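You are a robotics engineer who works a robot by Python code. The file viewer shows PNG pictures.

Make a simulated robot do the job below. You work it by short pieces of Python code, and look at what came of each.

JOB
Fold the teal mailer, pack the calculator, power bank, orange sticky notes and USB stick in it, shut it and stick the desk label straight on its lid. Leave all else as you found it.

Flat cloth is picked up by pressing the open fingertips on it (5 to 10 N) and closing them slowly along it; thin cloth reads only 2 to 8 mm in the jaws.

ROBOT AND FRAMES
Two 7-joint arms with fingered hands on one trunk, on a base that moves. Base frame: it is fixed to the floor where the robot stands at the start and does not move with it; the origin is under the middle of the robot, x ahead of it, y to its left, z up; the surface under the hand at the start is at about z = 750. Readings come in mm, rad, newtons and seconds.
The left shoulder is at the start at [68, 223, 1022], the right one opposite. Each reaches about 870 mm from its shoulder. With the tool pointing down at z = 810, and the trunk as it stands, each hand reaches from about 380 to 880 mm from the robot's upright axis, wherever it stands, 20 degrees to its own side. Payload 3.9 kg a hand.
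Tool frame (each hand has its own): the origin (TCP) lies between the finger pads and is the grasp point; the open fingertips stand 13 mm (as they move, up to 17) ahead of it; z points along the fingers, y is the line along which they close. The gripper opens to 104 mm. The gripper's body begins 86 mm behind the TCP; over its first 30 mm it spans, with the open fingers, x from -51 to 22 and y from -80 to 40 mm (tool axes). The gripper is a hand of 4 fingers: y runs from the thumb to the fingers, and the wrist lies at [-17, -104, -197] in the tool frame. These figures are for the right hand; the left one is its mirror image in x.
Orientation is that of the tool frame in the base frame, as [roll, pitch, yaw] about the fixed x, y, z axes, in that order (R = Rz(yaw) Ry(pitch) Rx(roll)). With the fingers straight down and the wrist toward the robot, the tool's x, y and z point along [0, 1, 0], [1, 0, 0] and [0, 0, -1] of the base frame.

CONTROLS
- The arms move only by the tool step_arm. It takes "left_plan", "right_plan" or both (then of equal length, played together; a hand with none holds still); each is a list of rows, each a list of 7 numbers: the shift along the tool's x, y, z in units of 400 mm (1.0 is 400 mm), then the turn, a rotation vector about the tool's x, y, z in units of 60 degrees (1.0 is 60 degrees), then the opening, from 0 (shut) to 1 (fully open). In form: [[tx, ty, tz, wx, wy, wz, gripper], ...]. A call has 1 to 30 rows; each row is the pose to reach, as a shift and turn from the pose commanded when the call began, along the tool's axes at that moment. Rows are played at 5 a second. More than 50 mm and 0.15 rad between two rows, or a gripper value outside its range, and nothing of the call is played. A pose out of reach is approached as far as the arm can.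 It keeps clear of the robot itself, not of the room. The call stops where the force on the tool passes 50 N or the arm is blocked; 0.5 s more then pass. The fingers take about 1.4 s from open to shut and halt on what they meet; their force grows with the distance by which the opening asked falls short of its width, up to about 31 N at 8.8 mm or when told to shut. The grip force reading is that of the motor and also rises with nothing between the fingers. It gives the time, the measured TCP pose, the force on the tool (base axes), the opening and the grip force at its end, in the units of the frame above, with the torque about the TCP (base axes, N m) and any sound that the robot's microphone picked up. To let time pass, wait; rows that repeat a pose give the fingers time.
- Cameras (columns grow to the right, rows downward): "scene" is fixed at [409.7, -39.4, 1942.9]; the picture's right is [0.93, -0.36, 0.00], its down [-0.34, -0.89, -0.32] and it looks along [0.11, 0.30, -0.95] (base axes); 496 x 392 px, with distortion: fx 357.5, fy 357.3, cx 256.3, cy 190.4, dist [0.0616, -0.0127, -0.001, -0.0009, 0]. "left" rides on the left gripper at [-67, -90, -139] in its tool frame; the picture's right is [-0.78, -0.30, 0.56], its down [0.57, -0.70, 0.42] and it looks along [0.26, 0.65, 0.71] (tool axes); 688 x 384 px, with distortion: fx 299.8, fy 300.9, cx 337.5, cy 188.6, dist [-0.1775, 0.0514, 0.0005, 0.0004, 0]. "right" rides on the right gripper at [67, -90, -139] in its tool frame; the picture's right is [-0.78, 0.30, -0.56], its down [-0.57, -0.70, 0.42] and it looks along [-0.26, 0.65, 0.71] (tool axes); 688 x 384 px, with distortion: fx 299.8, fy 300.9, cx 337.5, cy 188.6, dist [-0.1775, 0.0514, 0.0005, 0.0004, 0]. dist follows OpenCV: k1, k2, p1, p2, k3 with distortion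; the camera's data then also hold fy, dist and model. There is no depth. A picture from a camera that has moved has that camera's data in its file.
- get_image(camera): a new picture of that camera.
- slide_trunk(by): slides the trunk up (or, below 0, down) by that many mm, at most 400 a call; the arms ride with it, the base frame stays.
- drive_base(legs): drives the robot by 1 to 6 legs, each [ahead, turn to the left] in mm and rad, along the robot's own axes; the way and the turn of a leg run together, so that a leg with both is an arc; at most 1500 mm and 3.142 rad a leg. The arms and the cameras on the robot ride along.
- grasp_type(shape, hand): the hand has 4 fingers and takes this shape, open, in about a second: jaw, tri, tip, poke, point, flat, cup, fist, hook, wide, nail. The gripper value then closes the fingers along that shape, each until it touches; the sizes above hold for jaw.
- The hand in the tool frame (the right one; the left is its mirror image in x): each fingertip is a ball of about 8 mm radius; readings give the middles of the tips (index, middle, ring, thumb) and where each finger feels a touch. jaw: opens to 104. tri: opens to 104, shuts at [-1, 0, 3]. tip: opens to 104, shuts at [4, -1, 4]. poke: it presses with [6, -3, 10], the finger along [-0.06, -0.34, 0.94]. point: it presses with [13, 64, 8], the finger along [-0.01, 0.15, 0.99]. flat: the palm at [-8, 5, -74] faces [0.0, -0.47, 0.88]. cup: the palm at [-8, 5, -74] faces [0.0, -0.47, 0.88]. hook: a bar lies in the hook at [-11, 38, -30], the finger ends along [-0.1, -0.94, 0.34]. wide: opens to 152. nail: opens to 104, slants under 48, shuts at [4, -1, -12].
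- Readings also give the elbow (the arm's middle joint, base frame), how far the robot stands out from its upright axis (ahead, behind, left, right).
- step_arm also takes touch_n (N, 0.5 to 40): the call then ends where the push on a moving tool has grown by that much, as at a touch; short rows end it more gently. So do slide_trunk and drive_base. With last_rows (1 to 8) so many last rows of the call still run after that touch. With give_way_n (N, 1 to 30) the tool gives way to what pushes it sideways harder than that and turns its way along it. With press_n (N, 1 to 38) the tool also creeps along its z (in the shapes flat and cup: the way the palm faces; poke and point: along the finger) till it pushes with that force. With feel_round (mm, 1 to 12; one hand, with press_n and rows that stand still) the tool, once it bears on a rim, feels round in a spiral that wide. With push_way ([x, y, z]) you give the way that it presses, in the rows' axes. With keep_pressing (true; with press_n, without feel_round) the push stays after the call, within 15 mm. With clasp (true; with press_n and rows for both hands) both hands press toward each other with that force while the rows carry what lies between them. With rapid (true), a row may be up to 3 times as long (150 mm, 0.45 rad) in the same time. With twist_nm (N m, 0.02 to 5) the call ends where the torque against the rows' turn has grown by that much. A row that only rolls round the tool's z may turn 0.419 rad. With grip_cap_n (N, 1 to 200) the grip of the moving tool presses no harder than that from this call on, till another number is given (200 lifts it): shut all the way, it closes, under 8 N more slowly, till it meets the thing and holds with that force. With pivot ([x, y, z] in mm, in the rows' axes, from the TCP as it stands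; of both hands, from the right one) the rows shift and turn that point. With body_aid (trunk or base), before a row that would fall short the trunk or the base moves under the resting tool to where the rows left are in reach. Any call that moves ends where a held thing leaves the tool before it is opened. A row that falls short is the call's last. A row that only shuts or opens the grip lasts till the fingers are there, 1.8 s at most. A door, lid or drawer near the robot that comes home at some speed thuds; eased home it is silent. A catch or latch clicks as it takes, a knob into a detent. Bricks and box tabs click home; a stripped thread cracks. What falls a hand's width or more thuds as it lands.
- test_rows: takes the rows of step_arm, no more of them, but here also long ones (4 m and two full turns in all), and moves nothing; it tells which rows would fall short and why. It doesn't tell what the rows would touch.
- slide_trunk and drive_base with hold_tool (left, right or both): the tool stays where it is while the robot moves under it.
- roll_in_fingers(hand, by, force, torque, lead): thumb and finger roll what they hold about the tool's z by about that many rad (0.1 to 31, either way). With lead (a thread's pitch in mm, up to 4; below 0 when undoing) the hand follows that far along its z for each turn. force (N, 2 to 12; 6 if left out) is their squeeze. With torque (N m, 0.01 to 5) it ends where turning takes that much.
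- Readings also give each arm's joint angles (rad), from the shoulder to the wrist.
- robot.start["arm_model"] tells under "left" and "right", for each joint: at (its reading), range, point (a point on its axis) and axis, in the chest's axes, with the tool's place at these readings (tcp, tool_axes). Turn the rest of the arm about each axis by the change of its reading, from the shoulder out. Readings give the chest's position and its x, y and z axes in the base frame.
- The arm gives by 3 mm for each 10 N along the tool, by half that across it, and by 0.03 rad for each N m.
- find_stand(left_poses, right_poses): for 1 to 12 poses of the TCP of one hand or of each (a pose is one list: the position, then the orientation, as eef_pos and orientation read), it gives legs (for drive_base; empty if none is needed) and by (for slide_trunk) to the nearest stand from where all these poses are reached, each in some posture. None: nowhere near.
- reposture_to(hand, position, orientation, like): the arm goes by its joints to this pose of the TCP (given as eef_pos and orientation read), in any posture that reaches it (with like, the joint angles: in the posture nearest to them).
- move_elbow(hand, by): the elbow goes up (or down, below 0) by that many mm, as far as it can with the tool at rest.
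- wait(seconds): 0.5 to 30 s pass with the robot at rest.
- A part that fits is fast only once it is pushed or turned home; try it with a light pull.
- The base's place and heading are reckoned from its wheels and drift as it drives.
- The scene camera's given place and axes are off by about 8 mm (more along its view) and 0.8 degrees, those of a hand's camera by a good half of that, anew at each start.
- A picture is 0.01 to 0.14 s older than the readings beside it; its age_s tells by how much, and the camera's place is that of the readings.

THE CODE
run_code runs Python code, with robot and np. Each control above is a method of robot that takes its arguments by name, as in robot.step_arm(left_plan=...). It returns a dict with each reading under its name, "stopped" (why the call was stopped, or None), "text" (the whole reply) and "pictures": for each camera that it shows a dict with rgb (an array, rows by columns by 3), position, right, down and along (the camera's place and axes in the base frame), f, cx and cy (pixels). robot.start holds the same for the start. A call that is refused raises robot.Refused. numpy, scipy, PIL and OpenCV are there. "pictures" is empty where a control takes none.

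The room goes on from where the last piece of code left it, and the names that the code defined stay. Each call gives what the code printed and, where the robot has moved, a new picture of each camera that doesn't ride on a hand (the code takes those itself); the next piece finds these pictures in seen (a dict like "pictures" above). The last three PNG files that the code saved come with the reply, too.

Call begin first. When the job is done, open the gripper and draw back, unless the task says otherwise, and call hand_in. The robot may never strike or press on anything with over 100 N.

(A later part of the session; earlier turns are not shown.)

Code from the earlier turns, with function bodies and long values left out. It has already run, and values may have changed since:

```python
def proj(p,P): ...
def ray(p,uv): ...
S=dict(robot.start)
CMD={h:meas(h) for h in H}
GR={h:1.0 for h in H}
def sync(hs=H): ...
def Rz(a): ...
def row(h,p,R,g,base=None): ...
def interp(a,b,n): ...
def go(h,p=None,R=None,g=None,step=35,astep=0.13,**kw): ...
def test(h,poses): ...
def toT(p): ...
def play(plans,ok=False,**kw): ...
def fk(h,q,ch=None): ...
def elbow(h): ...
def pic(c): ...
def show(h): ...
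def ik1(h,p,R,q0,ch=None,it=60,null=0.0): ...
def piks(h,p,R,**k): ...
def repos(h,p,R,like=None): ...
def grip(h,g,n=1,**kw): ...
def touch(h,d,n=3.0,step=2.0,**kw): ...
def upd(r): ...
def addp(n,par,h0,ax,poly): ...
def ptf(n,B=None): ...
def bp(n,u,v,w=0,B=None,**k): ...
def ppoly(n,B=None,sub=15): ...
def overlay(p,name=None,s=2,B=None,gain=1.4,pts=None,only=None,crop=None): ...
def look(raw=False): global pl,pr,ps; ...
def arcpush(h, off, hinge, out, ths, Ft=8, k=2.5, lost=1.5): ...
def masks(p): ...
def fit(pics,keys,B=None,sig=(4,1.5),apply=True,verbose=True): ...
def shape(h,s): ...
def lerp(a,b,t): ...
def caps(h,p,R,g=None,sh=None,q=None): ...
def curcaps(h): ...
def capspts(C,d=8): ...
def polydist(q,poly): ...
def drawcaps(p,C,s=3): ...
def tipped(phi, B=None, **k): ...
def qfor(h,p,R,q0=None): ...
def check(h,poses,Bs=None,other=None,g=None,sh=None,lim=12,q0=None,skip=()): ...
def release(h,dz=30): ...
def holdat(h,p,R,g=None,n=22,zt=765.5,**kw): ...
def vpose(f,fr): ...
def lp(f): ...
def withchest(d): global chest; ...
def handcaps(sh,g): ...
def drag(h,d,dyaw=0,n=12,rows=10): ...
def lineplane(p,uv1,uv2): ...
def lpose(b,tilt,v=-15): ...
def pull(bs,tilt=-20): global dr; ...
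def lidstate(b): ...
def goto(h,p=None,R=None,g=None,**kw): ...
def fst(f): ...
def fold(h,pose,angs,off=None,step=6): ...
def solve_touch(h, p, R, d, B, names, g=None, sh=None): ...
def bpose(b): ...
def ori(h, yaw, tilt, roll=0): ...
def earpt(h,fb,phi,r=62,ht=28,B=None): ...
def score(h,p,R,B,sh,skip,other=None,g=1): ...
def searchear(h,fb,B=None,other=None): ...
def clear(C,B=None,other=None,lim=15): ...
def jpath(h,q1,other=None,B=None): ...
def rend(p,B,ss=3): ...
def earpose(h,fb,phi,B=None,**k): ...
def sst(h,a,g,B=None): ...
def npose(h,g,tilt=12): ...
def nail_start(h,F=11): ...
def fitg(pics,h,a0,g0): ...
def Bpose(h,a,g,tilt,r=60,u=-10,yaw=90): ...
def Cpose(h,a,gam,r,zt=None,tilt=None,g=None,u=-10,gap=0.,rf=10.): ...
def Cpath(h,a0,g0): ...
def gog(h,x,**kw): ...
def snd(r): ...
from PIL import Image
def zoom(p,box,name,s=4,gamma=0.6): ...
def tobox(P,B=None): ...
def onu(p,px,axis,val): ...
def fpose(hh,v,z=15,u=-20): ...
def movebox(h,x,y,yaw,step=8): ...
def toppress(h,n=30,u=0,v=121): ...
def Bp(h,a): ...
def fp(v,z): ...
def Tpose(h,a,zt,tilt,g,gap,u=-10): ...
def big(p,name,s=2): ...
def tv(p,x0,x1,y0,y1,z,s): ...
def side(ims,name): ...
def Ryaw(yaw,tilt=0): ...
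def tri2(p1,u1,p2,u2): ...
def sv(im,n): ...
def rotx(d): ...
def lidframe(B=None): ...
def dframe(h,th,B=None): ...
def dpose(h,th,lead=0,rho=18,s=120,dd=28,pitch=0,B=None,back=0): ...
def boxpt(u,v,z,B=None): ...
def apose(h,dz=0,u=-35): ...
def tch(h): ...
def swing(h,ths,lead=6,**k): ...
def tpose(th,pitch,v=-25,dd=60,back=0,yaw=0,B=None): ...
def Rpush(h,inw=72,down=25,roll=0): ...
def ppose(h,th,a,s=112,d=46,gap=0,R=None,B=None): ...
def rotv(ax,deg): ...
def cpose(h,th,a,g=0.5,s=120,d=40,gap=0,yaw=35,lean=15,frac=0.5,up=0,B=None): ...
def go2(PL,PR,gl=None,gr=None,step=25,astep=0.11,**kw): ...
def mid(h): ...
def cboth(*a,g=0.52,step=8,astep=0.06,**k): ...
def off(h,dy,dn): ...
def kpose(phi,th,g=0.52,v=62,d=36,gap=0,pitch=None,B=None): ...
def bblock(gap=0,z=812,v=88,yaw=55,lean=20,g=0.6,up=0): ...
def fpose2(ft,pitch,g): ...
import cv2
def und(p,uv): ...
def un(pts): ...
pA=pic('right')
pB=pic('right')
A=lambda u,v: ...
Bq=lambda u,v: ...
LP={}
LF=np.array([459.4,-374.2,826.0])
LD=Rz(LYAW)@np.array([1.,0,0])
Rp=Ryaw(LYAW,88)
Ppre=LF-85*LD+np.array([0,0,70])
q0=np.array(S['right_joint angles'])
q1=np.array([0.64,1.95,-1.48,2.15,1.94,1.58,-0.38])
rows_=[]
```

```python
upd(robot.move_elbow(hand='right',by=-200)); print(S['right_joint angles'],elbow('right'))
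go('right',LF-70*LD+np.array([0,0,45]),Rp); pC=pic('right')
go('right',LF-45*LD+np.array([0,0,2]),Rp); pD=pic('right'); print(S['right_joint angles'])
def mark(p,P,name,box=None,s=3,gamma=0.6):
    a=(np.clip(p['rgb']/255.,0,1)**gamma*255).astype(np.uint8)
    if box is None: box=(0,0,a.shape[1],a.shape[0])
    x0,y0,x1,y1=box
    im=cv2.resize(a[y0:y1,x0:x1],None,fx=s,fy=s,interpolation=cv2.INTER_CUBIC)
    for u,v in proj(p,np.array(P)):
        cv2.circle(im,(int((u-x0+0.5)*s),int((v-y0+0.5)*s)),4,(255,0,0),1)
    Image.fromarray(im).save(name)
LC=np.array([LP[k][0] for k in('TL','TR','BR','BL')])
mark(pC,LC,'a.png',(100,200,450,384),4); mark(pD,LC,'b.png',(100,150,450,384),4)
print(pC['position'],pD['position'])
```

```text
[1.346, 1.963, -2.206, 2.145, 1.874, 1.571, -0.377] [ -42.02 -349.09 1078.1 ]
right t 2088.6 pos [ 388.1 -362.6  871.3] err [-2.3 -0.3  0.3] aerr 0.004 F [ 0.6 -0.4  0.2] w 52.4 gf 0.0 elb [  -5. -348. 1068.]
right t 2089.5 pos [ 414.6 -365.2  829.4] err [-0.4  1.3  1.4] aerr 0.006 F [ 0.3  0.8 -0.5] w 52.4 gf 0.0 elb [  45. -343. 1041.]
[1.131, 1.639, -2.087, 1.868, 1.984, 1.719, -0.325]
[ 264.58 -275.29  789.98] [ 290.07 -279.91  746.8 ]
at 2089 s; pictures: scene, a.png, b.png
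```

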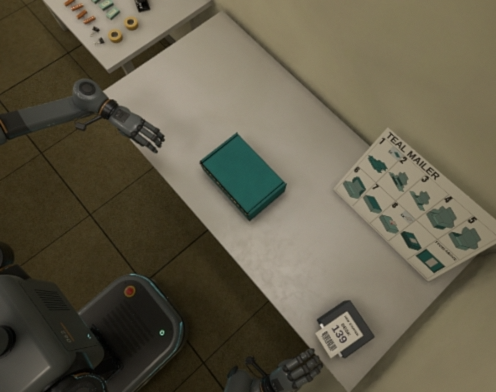

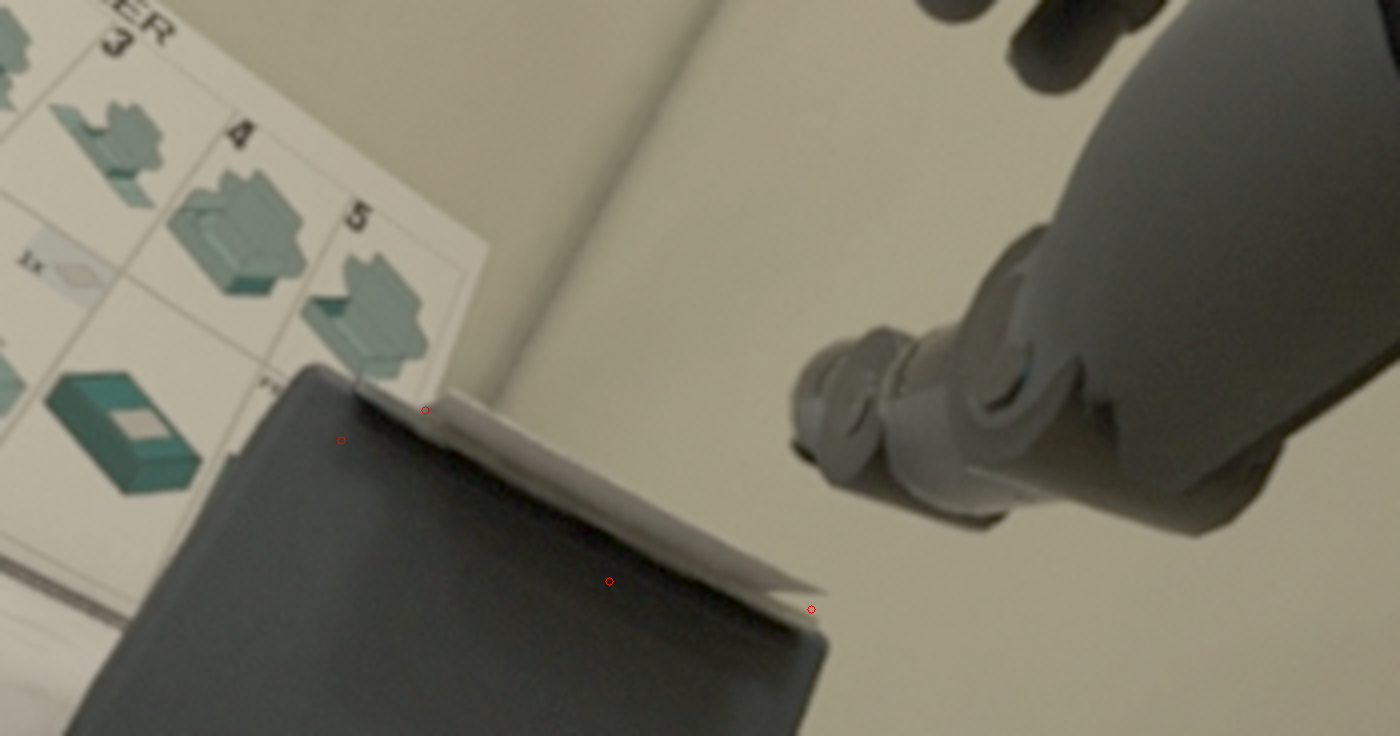

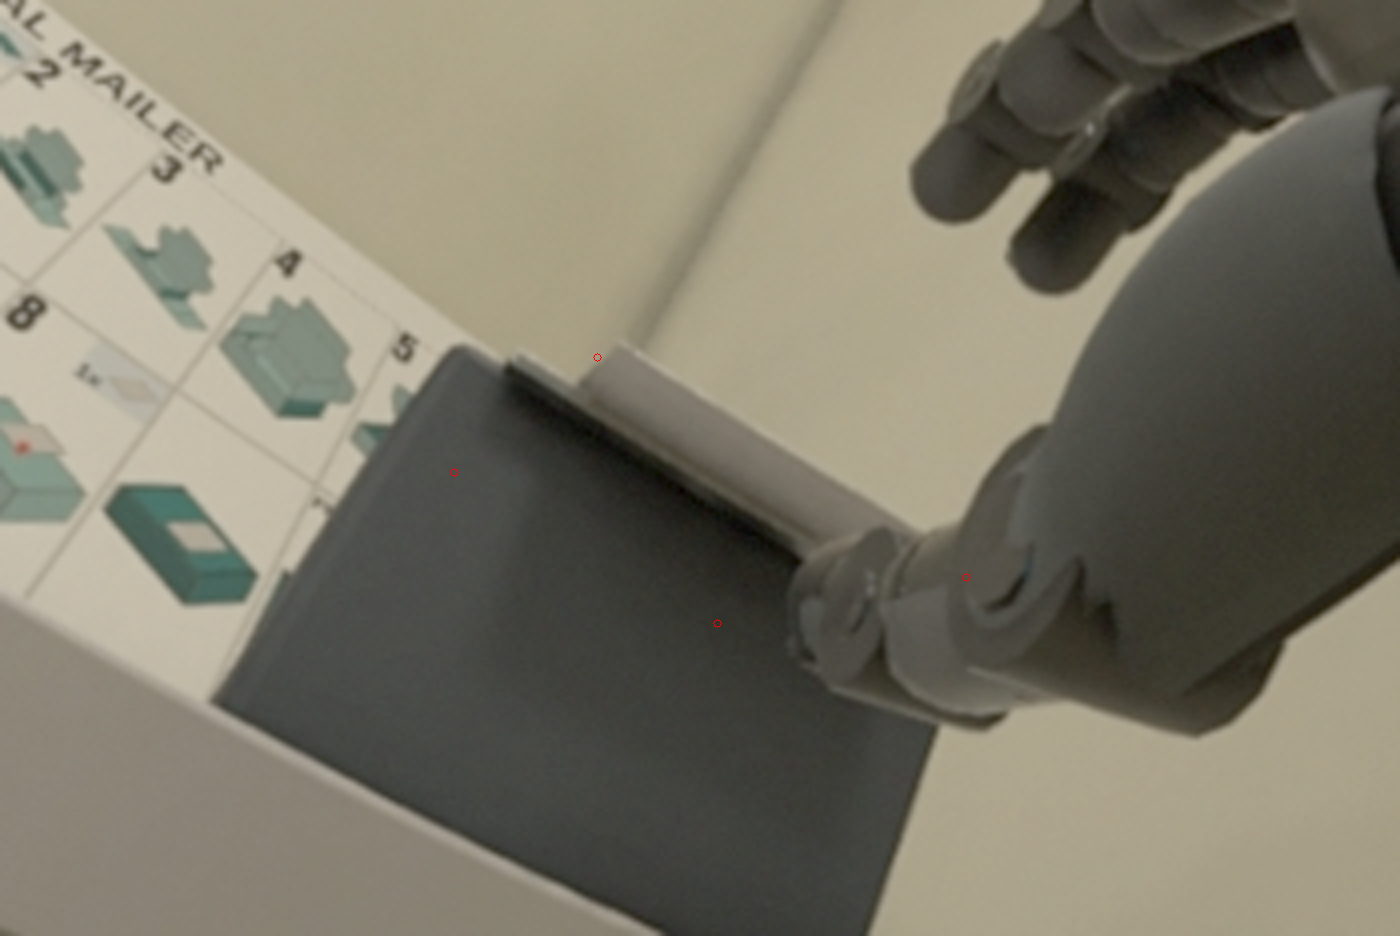

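```python
def trin(obs):
    Am=np.zeros((3,3)); b=np.zeros(3)
    for p,u in obs:
        d=ray(p,[np.array(u,float)])[0]; M=np.eye(3)-np.outer(d,d); Am+=M; b+=M@p['position']
    X=np.linalg.solve(Am,b); return X.round(1),[np.round(proj(p,X[None])[0]-u,1).tolist() for p,u in obs]
Cc=lambda u,v:np.array([100+u/4-0.5,200+v/4-0.5]); Dc=lambda u,v:np.array([100+u/4-0.5,150+v/4-0.5])
print(trin([(pA,A(150,630)),(pB,Bq(210,438)),(pC,Cc(450,388)),(pD,Dc(622,343))]))
print(trin([(pA,A(590,880)),(pB,Bq(661,733)),(pC,Cc(830,594))]))
print(trin([(pC,Cc(450,388)),(pD,Dc(622,343))]))
go('right',LF-85*LD+np.array([0,0,40]),Rp)
o=piks('right',*CMD['right'],n=30); q0=np.array(S['right_joint angles']); print(q0)
for q1,_ in o:
    PP=np.array([fk('right',q0+(np.array(q1)-q0)*t)[0] for t in np.linspace(0,1,9)])
    print(q1.round(2),np.abs(PP-PP[0]).max(0).round(0),(PP[:,2].min()-PP[0,2]).round(0),jpath('right',q1))
```

```text
(array([ 464.2, -337.1,  828.6]), [[-0.7, 1.9], [2.4, -0.8], [-1.2, 1.0], [-1.0, -1.1]])
(array([ 450.6, -411.4,  829. ]), [[-0.1, 1.7], [1.4, -0.5], [-2.1, 0.0]])
(array([ 468.4, -339.1,  830.4]), [[0.4, 0.3], [-0.4, -0.3]])
right t 2090.3 pos [ 373.4 -361.1  866.8] err [-2.3 -1.4  0.8] aerr 0.005 F [ 0.3 -0.5 -0.2] w 52.4 gf 0.1 elb [ -11. -350. 1068.]
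[-0.27  0.24  0.43  1.87 -0.06  0.5   0.47] m 0.64 elb [-111. -151.  722.] wr [ 176. -342.  769.]
[-0.39  0.44  0.32  1.96  0.49  0.49  0.05] m 0.55 elb [-144. -201.  751.] wr [ 176. -342.  769.]
[-0.55  0.83  0.2   2.03  1.16  0.72 -0.37] m 0.48 elb [-167. -285.  830.] wr [ 176. -342.  769.]
[-0.24  1.82 -0.6   2.06  1.9   1.56 -0.4 ] m 0.44 elb [ -40. -357. 1047.] wr [ 176. -342.  769.]
[ 0.48  1.86 -1.37  2.09  1.91  1.63 -0.39] m 0.38 elb [ -22. -354. 1060.] wr [ 176. -342.  769.]
[ 0.08 -0.15  1.05  2.08  1.88 -0.8  -1.57] m 0.26 elb [-19. -54. 709.] wr [ 176. -342.  769.]
[-0.48  0.71  0.46  1.75 -2.54 -0.63 -2.86] m 0.14 elb [-158. -266.  804.] wr [ 176. -342.  768.]
[ 2.91  2.05  2.49  1.96  1.78  1.55 -0.39] m 0.05 elb [ -40. -350. 1048.] wr [ 176. -342.  769.]
[ 1.16  1.86 -2.09  2.08  1.89  1.67 -0.37]
[-0.27  0.24  0.43  1.87 -0.06  0.5   0.47] [ 70. 412. 138.] -1.0 [(53, 'j7', 'table'), (55, 'j7', 'table'), (57, 'j7', 'table')]
[-0.39  0.44  0.32  1.96  0.49  0.49  0.05] [ 83. 368.  78.] -12.0 [(45, 'ring2', 'dispenser'), (57, 'thumb1', 'table'), (58, 'j7', 'table')]
[-0.55  0.83  0.2   2.03  1.16  0.72 -0.37] [ 83. 258.  37.] -37.0 [(33, 'thumb1', 'table'), (36, 'thumb1', 'table'), (37, 'thumb1', 'table')]
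[-0.24  1.82 -0.6   2.06  1.9   1.56 -0.4 ] [7. 6. 7.] -7.0 [(59, 'thumb2', 'dispenser'), (59, 'thumb2', 'dispenser'), (59, 'thumb2', 'dispenser')]
[ 0.48  1.86 -1.37  2.09  1.91  1.63 -0.39] [2. 1. 1.] -1.0 [(63, 'thumb2', 'dispenser'), (63, 'thumb2', 'dispenser'), (63, 'thumb2', 'dispenser')]
[ 0.08 -0.15  1.05  2.08  1.88 -0.8  -1.57] [147. 472. 247.] -11.0 [(50, 'ring2', 'dispenser'), (58, 'thumb2', 'front'), (59, 'j7', 'table')]
[-0.48  0.71  0.46  1.75 -2.54 -0.63 -2.86] [108. 413.  48.] -48.0 [(6, 'ring0', 'table'), (12, 'palm', 'table'), (19, 'index0', 'table')]
[ 2.91  2.05  2.49  1.96  1.78  1.55 -0.39] [879. 183. 653.] -235.0 [(64, 'thumb2', 'dispenser'), (65, 'thumb2', 'dispenser')]
at 2090 s; pictures: scene
```

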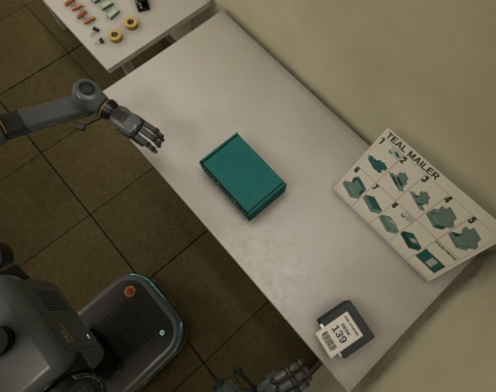

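```python
try:
    repos('right',*CMD['right'],[-0.24,1.82,-0.6,2.06,1.9,1.56,-0.4])
except robot.Refused as e: print('refused',e)
r=upd(robot.move_elbow(hand='right',by=-200)); print(r['stopped'],S['right_joint angles'],elbow('right')); print(r['text'][:300])
```

```text
right t 2093.1 pos [ 377.6 -360.   866.2] err [ 2.  -0.3  0.2] aerr 0.006 F [ 0.4 -0.1 -0.4] w 52.4 gf 0.0 elb [ -39. -359. 1049.]
  q [-0.152, 1.822, -0.693, 2.058, 1.894, 1.567, -0.396]
None [-0.576, 0.937, 0.182, 2.04, 1.267, 0.787, -0.41] [-165.35 -303.19  853.4 ]
t: 2095.1
left_eef_pos: [279.6, 558.4, 902.1]
left_orientation: [2.616, -0.002, 0.686]
left_wrist_force: [-0.1, 0.4, 0.1]
left_ft_torque: [-0.01, -0.05, -0.04]
left_grip_width: 63.4
left_gripper_force: 0.1
left_shape: jaw
left_fingertips: [[-10.1, 39.3, 4.0], [11.1, 39.2, 4.9], [32.5, 38.6, 1.3], [0
at 2095 s; pictures: scene
```

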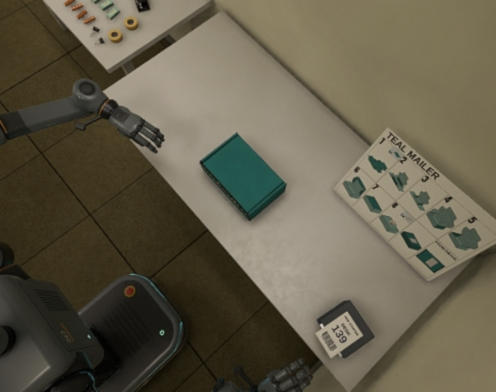

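```python
sync(['right'])
LF=np.array([458.5,-374.5,829.0]); LYAW=-10.0; LD=Rz(LYAW)@np.array([1.,0,0]); Rp=Ryaw(LYAW,90)
path=[(LF+7.5*LD,Rp),(LF+np.array([-10,0,60]),Ryaw(LYAW,88)),(np.array([470,-200,910.]),Ryaw(-5,82)),(np.array([500,0,910.]),Ryaw(0,76)),(np.array([560,161,910.]),Ryaw(0,72)),(np.array([590,161,864.]),Ryaw(0,72))]
q=np.array(S['right_joint angles']); prev=CMD['right']
for p,R in path:
    for pp,RR,_ in interp((*prev,0),(p,R,0),4):
        q,e,pts=ik1('right',pp,RR,q,it=30,null=0.1)
    prev=(p,R)
    print(p.round(0),q.round(2),round(e,1),pts[3].round(0),clear(caps('right',p,R,0,'jaw',q),None,curcaps('left'),25)[:5])
print(test('right',path))
shape('right','tri'); print(S['right_fingertips'],GR)
grip('right',0.3,2); print(S['right_fingertips'])
```

```text
[ 466. -376.  829.] [-0.16  0.87 -0.04  1.64  1.1   0.81 -0.3 ] 0.0 [ -67. -291.  807.] [(-10, 'thumb1', 'dispenser')]
[ 448. -374.  889.] [-0.26  0.8   0.19  1.86  1.14  0.55 -0.38] 0.0 [ -96. -283.  801.] [(14, 'thumb1', 'dispenser')]
[ 470. -200.  910.] [-0.07  0.03  0.26  2.23  1.   -0.16 -0.87] 0.0 [-48. -86. 706.] []
[500.   0. 910.] [-0.02 -0.38 -0.17  2.08 -0.11 -0.12 -0.31] 0.0 [-33.  42. 729.] []
[560. 161. 910.] [ 0.25 -0.4  -0.02  1.7  -0.51 -0.   -0.43] 290.0 [ 30.  49. 744.] []
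[590. 161. 864.] [ 0.33 -0.4   0.06  1.65  0.2   0.02 -1.02] 259.2 [ 48.  49. 751.] [(4, 'thumb0', 'front'), (5, 'thumb1', 'front'), (7, 'thumb1', 'lid'), (8, 'thumb1', 'tuck'), (8, 'thumb2', 'lid')]
every row is in reach
right fingertips at the last pose, as now bent (base frame): [[509.0, 371.0, 895.0], [516.0, 351.0, 895.0], [519.0, 330.0, 896.0], [491.0, 354.0, 830.0]]
[[12.4, 58.2, 3.1], [-10.8, 59.5, 3.9], [-30.5, -6.1, -51.9], [0.2, -59.4, 1.7]] {'left': 0.6, 'right': 1.0}
right t 2098.2 pos [ 377.5 -359.9  866.4] err [ 0.   0.1 -0.3] aerr 0.005 F [ 0.2 -0.6  0. ] w 32.1 gf 0.0 elb [-164. -304.  853.]
[[8.8, 23.1, 3.9], [-11.0, 23.0, 3.2], [-30.0, -7.3, -54.1], [0.4, -24.0, 2.3]]
at 2098 s; pictures: scene
```

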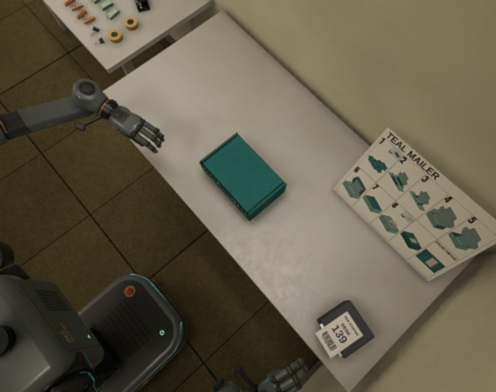

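```python
go('right',LF-40*LD,Rp,step=25)
r=go('right',LF-10*LD,Rp,step=10,touch_n=4)
pE=pic('right')
r=go('right',LF+7.5*LD,Rp,step=5,touch_n=3)
print(S['right_joint angles'])
pr=pic('right'); pl=pic('left'); ps=pic('scene')
LC=np.array([[577.9,-355.9,828.5],[564.4,-430.9,828.5],[451.6,-411.6,829],[465.2,-337.2,829]])
mark(pr,LC,'a.png',(150,130,480,384),4); mark(pl,LC,'b.png',(370,0,520,125),8); mark(ps,LC,'c.png',(270,290,390,392),8)
```

```text
right t 2099.2 pos [ 416.5 -368.2  828.7] err [-2.6 -0.6 -0.3] aerr 0.005 F [ 0.1 -0.6 -0.5] w 32.7 gf 0.1 elb [-114. -302.  824.]
right t 2100.8 pos [ 446.8 -373.1  829.1] err [-1.8 -0.3  0.1] aerr 0.002 F [ 0.5  0.  -0.4] w 32.7 gf 0.0 elb [ -83. -300.  820.]
right t 2102.0 pos [ 465.  -375.9  827.8] err [-0.9 -0.1 -1.2] aerr 0.005 F [ 0.  -0.2  0.4] w 32.7 gf 0.1 elb [ -70. -299.  817.]
[-0.166, 0.916, -0.079, 1.646, 1.166, 0.852, -0.332]
at 2102 s; pictures: scene, a.png, b.png, c.png
```

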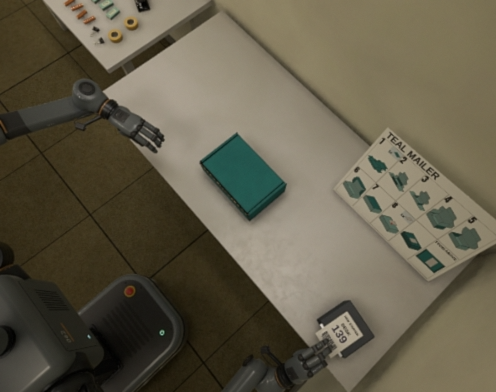

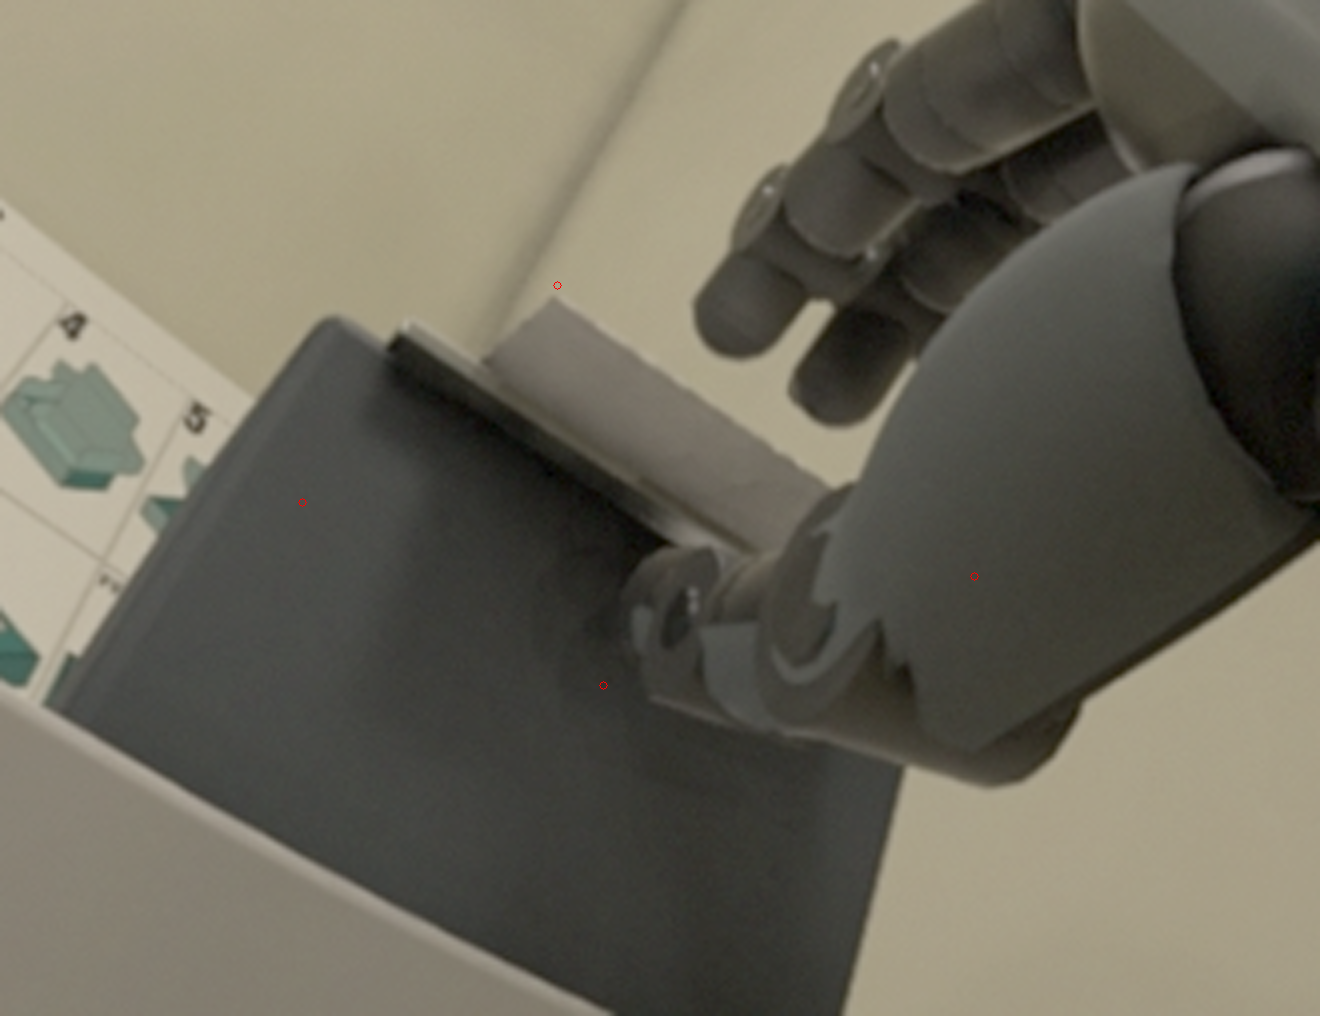

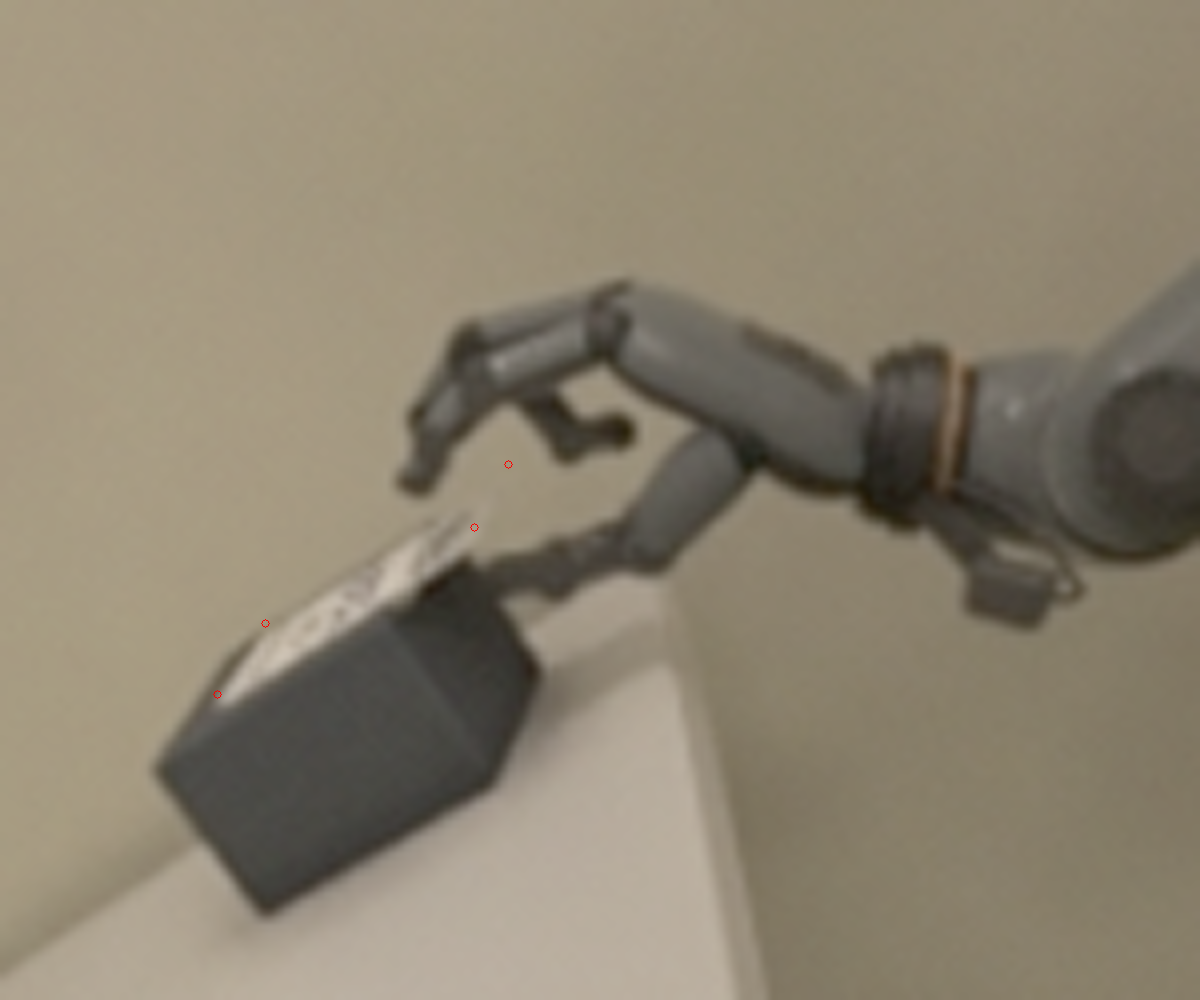

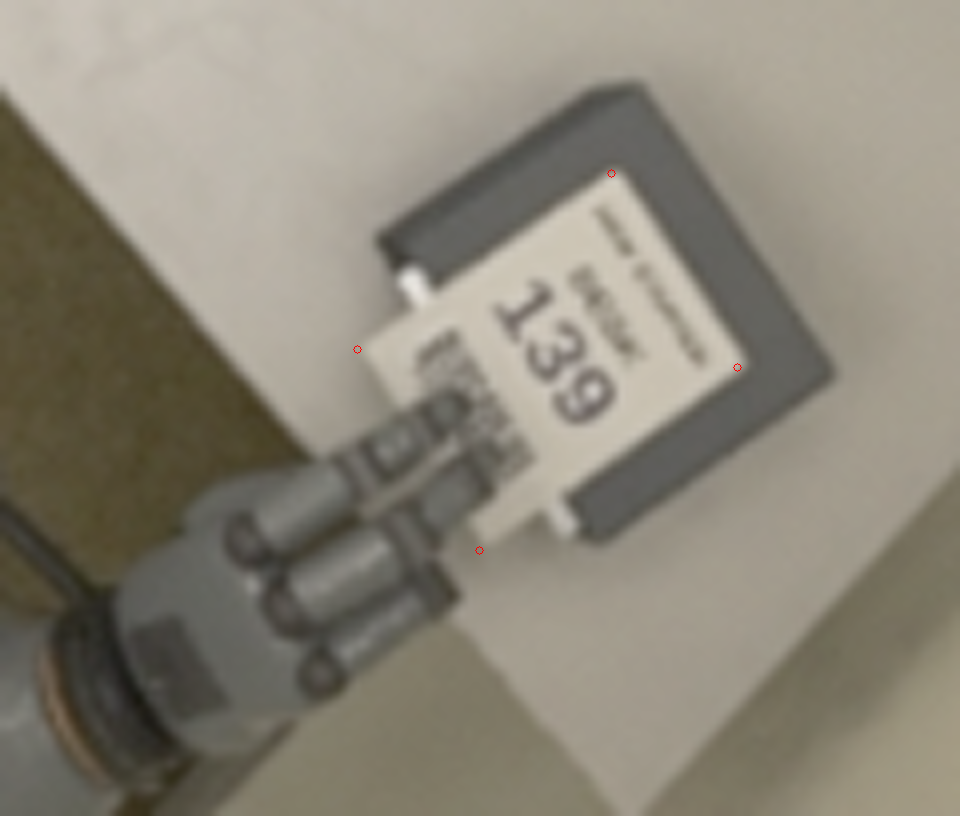

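```python
grip('right',0.1,2,grip_cap_n=8); print(S['right_fingertips'],S.get('right_touch'))
grip('right',0.0,4,grip_cap_n=8); print(S['right_fingertips'],S.get('right_touch'))
r=upd(robot.wait(seconds=0.6)); show('right'); print(S['right_ft_torque'],S.get('right_touch'))
pr=pic('right'); pl=pic('left'); ps=pic('scene')
mark(pr,LC,'a.png',(150,130,480,384),4); mark(pl,LC,'b.png',(370,0,520,125),8)
```

```text
right t 2103.6 pos [ 464.8 -376.   828.1] err [-1.1 -0.2 -0.9] aerr 0.004 F [-1.1 -0.  -0.2] w 9.6 gf 0.1 elb [ -70. -299.  817.]
[[8.2, 13.1, 4.0], [-10.5, 12.5, 4.1], [-30.0, -7.3, -54.1], [0.2, -13.7, 2.7]] None
right t 2105.0 pos [ 464.8 -376.   828.1] err [-1.1 -0.2 -0.9] aerr 0.003 F [-0.2 -0.   0.6] w 0.0 gf 7.8 elb [ -70. -299.  817.]
[[6.8, 6.8, 3.3], [-10.8, 5.6, 2.7], [-29.8, -7.3, -60.1], [-0.2, -6.2, 2.2]] [[6.7, 0.5, 3.8], [-10.6, 0.3, 2.6], None, [0.1, -0.2, 3.0]]
right t 2105.6 pos [ 464.8 -376.   828.1] err [-1.1 -0.2 -0.9] aerr 0.001 F [ 0.1 -0.1  0.5] w 0.0 gf 8.4 elb [ -70. -299.  817.]
[0.01, -0.05, 0.01] [[8.0, 0.4, 4.3], [-10.7, -0.3, 2.6], None, [-0.1, 0.1, 1.8]]
at 2106 s; pictures: scene, a.png, b.png
```

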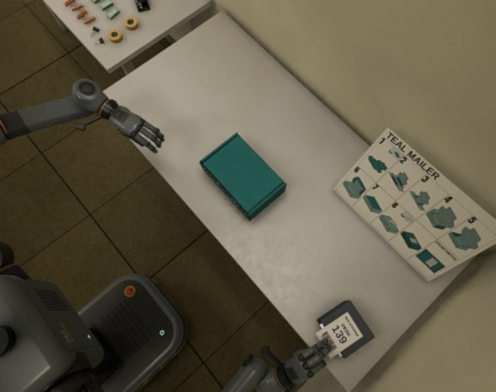

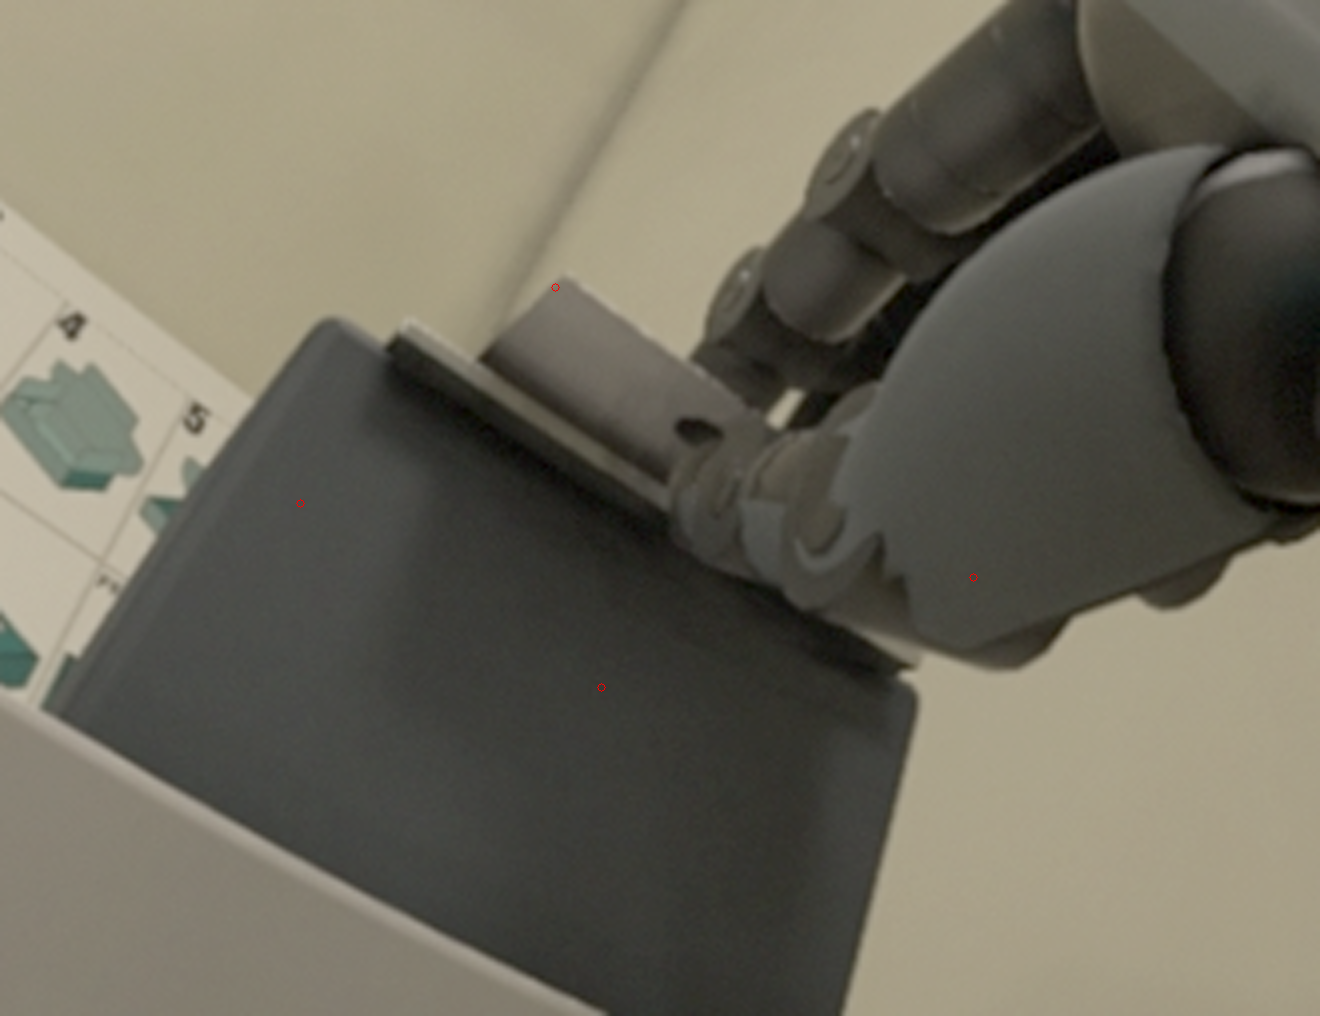

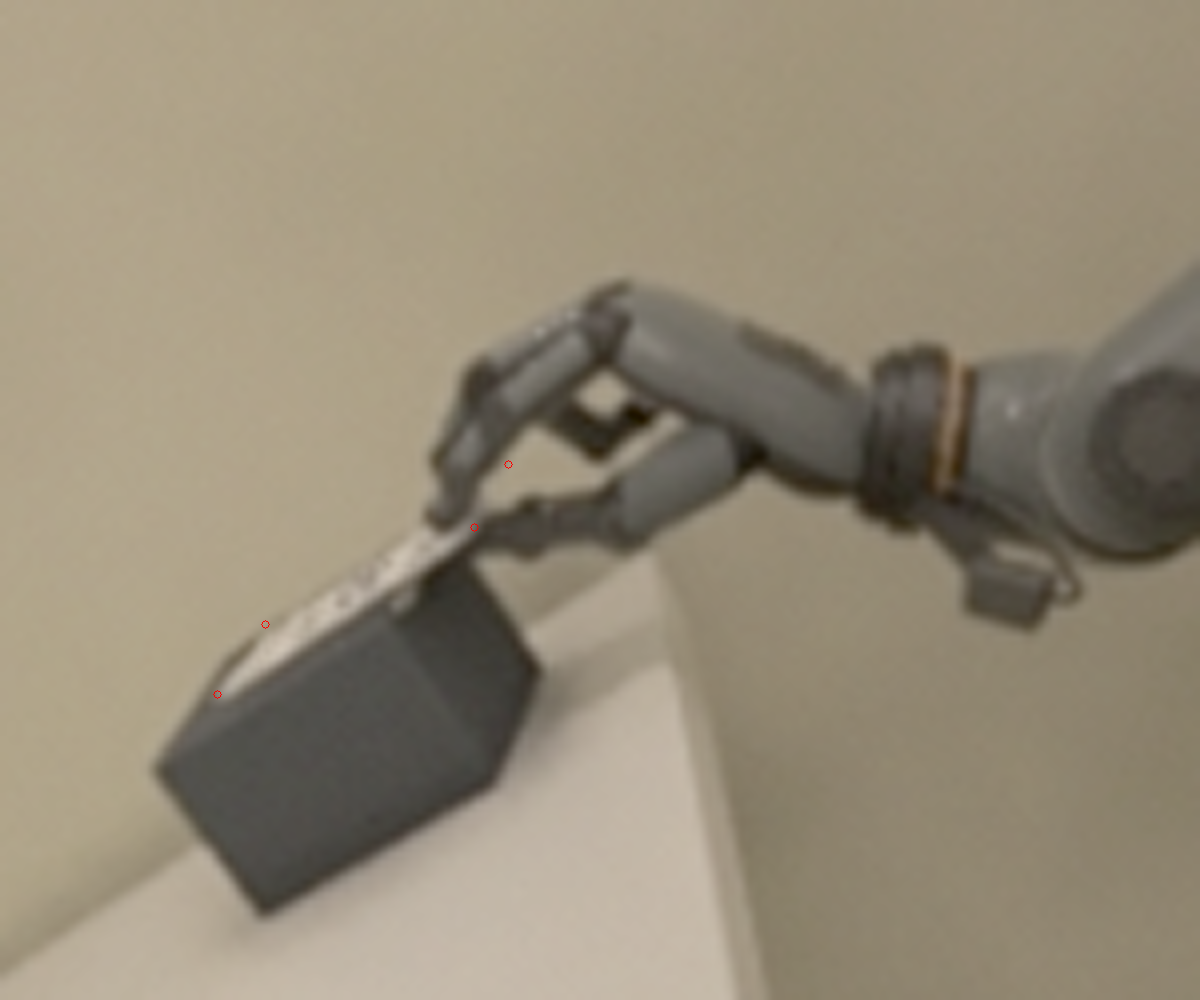

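```python
r=touch('right',np.array([0,0,10.])-2*LD,4,2); print(S.get('right_touch'))
pr=pic('right'); mark(pr,LC,'a.png',(100,130,480,384),3)
if not r['stopped']:
    r=touch('right',np.array([0,0,25.])-8*LD,4,3); print(S.get('right_touch'))
pr=pic('right'); pl=pic('left'); ps=pic('scene')
mark(pr,LC,'b.png',(100,130,480,384),3); mark(pl,LC,'c.png',(370,0,520,125),8)
```

```text
right t 2107.3 pos [ 462.9 -375.8  837.1] err [-1.  -0.4 -1.9] aerr 0.003 F [0.6 0.4 0.9] w 0.0 gf 7.9 elb [ -71. -303.  820.]
[[7.8, 1.6, 3.7], [-11.1, -0.5, 2.8], None, [-0.4, 0.0, 3.4]]
right t 2109.5 pos [ 454.1 -374.6  862.8] err [-2.  -0.6 -1.2] aerr 0.001 F [0.7 0.5 0. ] w 0.0 gf 8.1 elb [ -82. -305.  826.]
[[8.3, 1.8, 2.8], [-11.0, 0.0, 3.5], None, [-0.1, -0.8, 4.0]]
at 2110 s; pictures: scene, a.png, b.png, c.png
```

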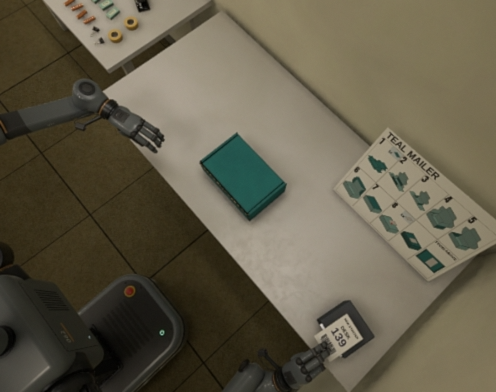

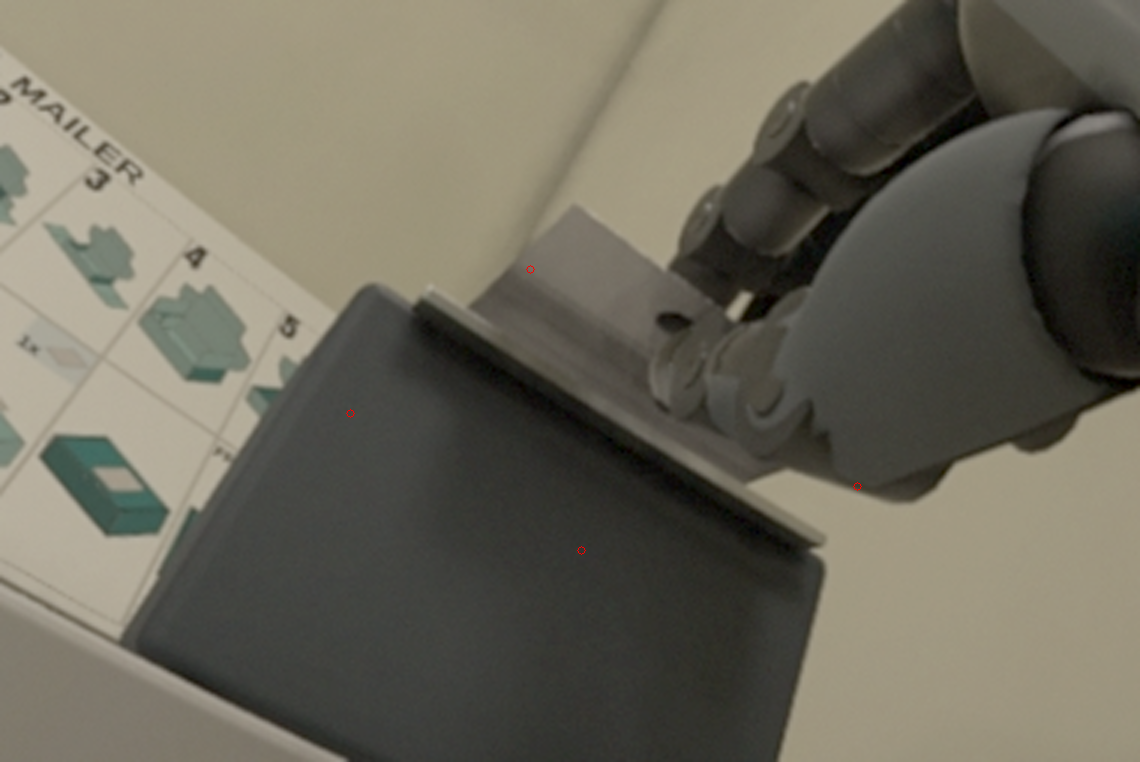

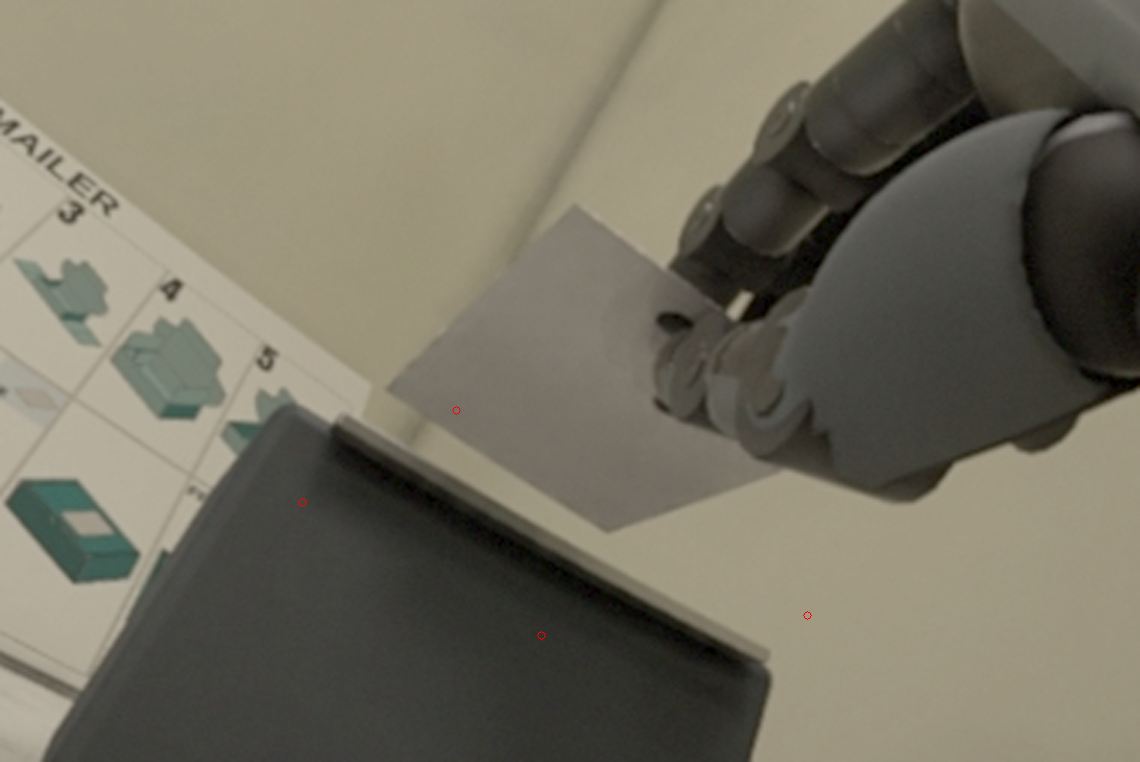

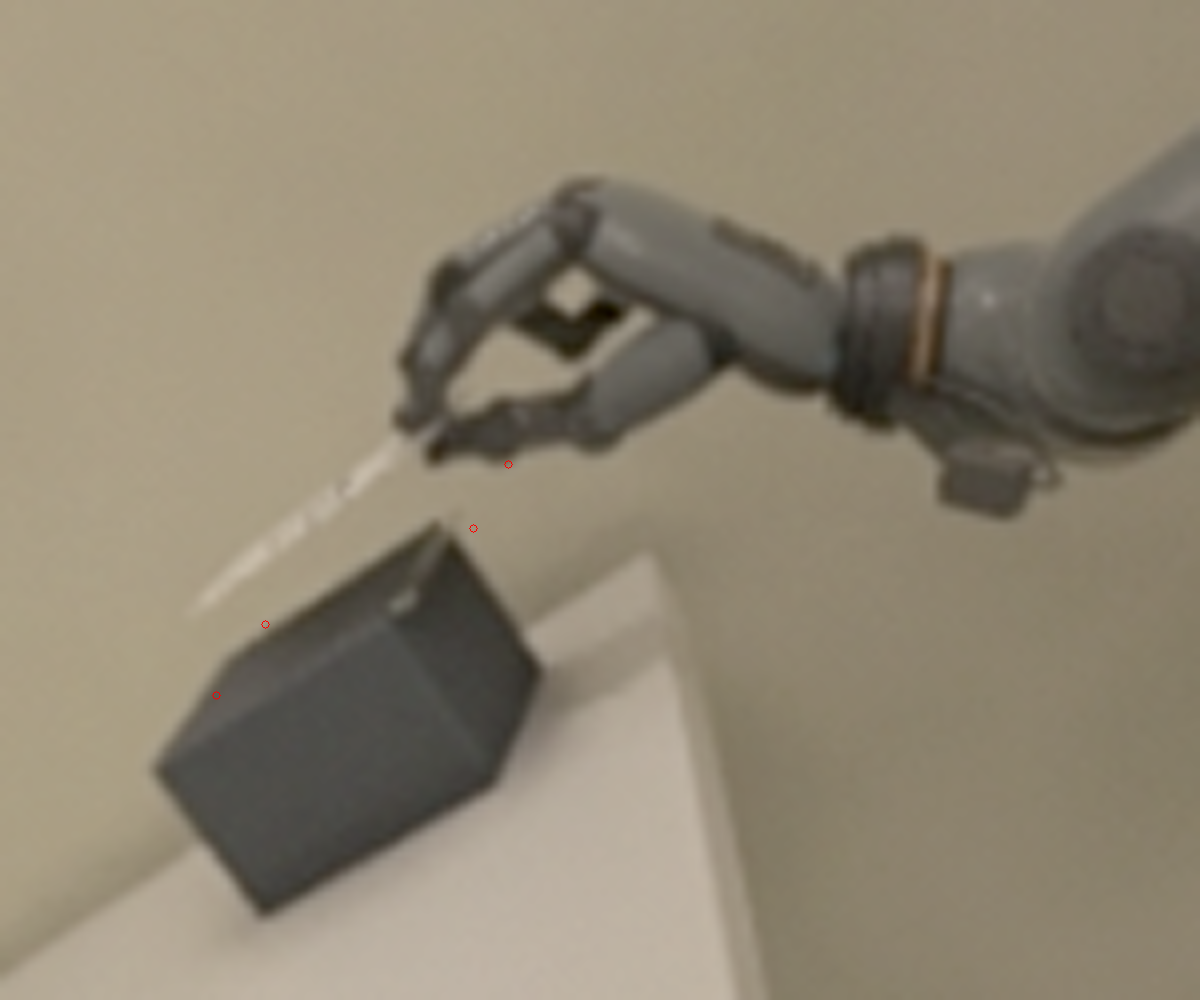

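```python
go('right',(440,-372,905),step=20); print(S['right_joint angles'],S.get('right_touch'))
for p,R in [((455,-260,915),Ryaw(-7,86)),((470,-150,915),Ryaw(-4,83)),((485,-40,915),Ryaw(-2,80))]:
    go('right',p,R,step=22); print(S['right_joint angles'])
look(True)
```

```text
right t 2110.6 pos [ 437.5 -371.   903.7] err [-2.5  1.  -1.3] aerr 0.003 F [-0.6  0.4 -0.6] w 0.0 gf 7.8 elb [-107. -309.  837.]
[-0.335, 0.948, 0.162, 1.92, 1.326, 0.686, -0.463] [[7.9, 1.1, 3.1], [-11.0, -0.3, 2.5], None, [0.4, 0.1, 2.8]]
right t 2112.3 pos [ 453.3 -259.4  915.5] err [-1.7  0.6  0.5] aerr 0.008 F [-0.   0.2  0. ] w 0.0 gf 7.9 elb [ -99. -285.  804.]
[-0.279, 0.81, 0.143, 2.175, 1.625, 0.504, -0.932]
right t 2113.9 pos [ 471.  -150.4  913.8] err [ 1.  -0.4 -1.2] aerr 0.011 F [-0.3  0.9 -0.5] w 0.0 gf 7.9 elb [ -63. -274.  787.]
[-0.145, 0.771, -0.017, 2.286, 1.965, 0.546, -1.393]
right t 2115.5 pos [485.6 -40.1 914.5] err [ 0.6 -0.1 -0.5] aerr 0.016 F [ 0.9  1.  -0.1] w 0.0 gf 7.9 elb [  -7. -250.  775.]
[0.07, 0.7, -0.265, 2.299, 2.131, 0.695, -1.71]
at 2115 s; pictures: scene, a.png, b.png, c.png
```

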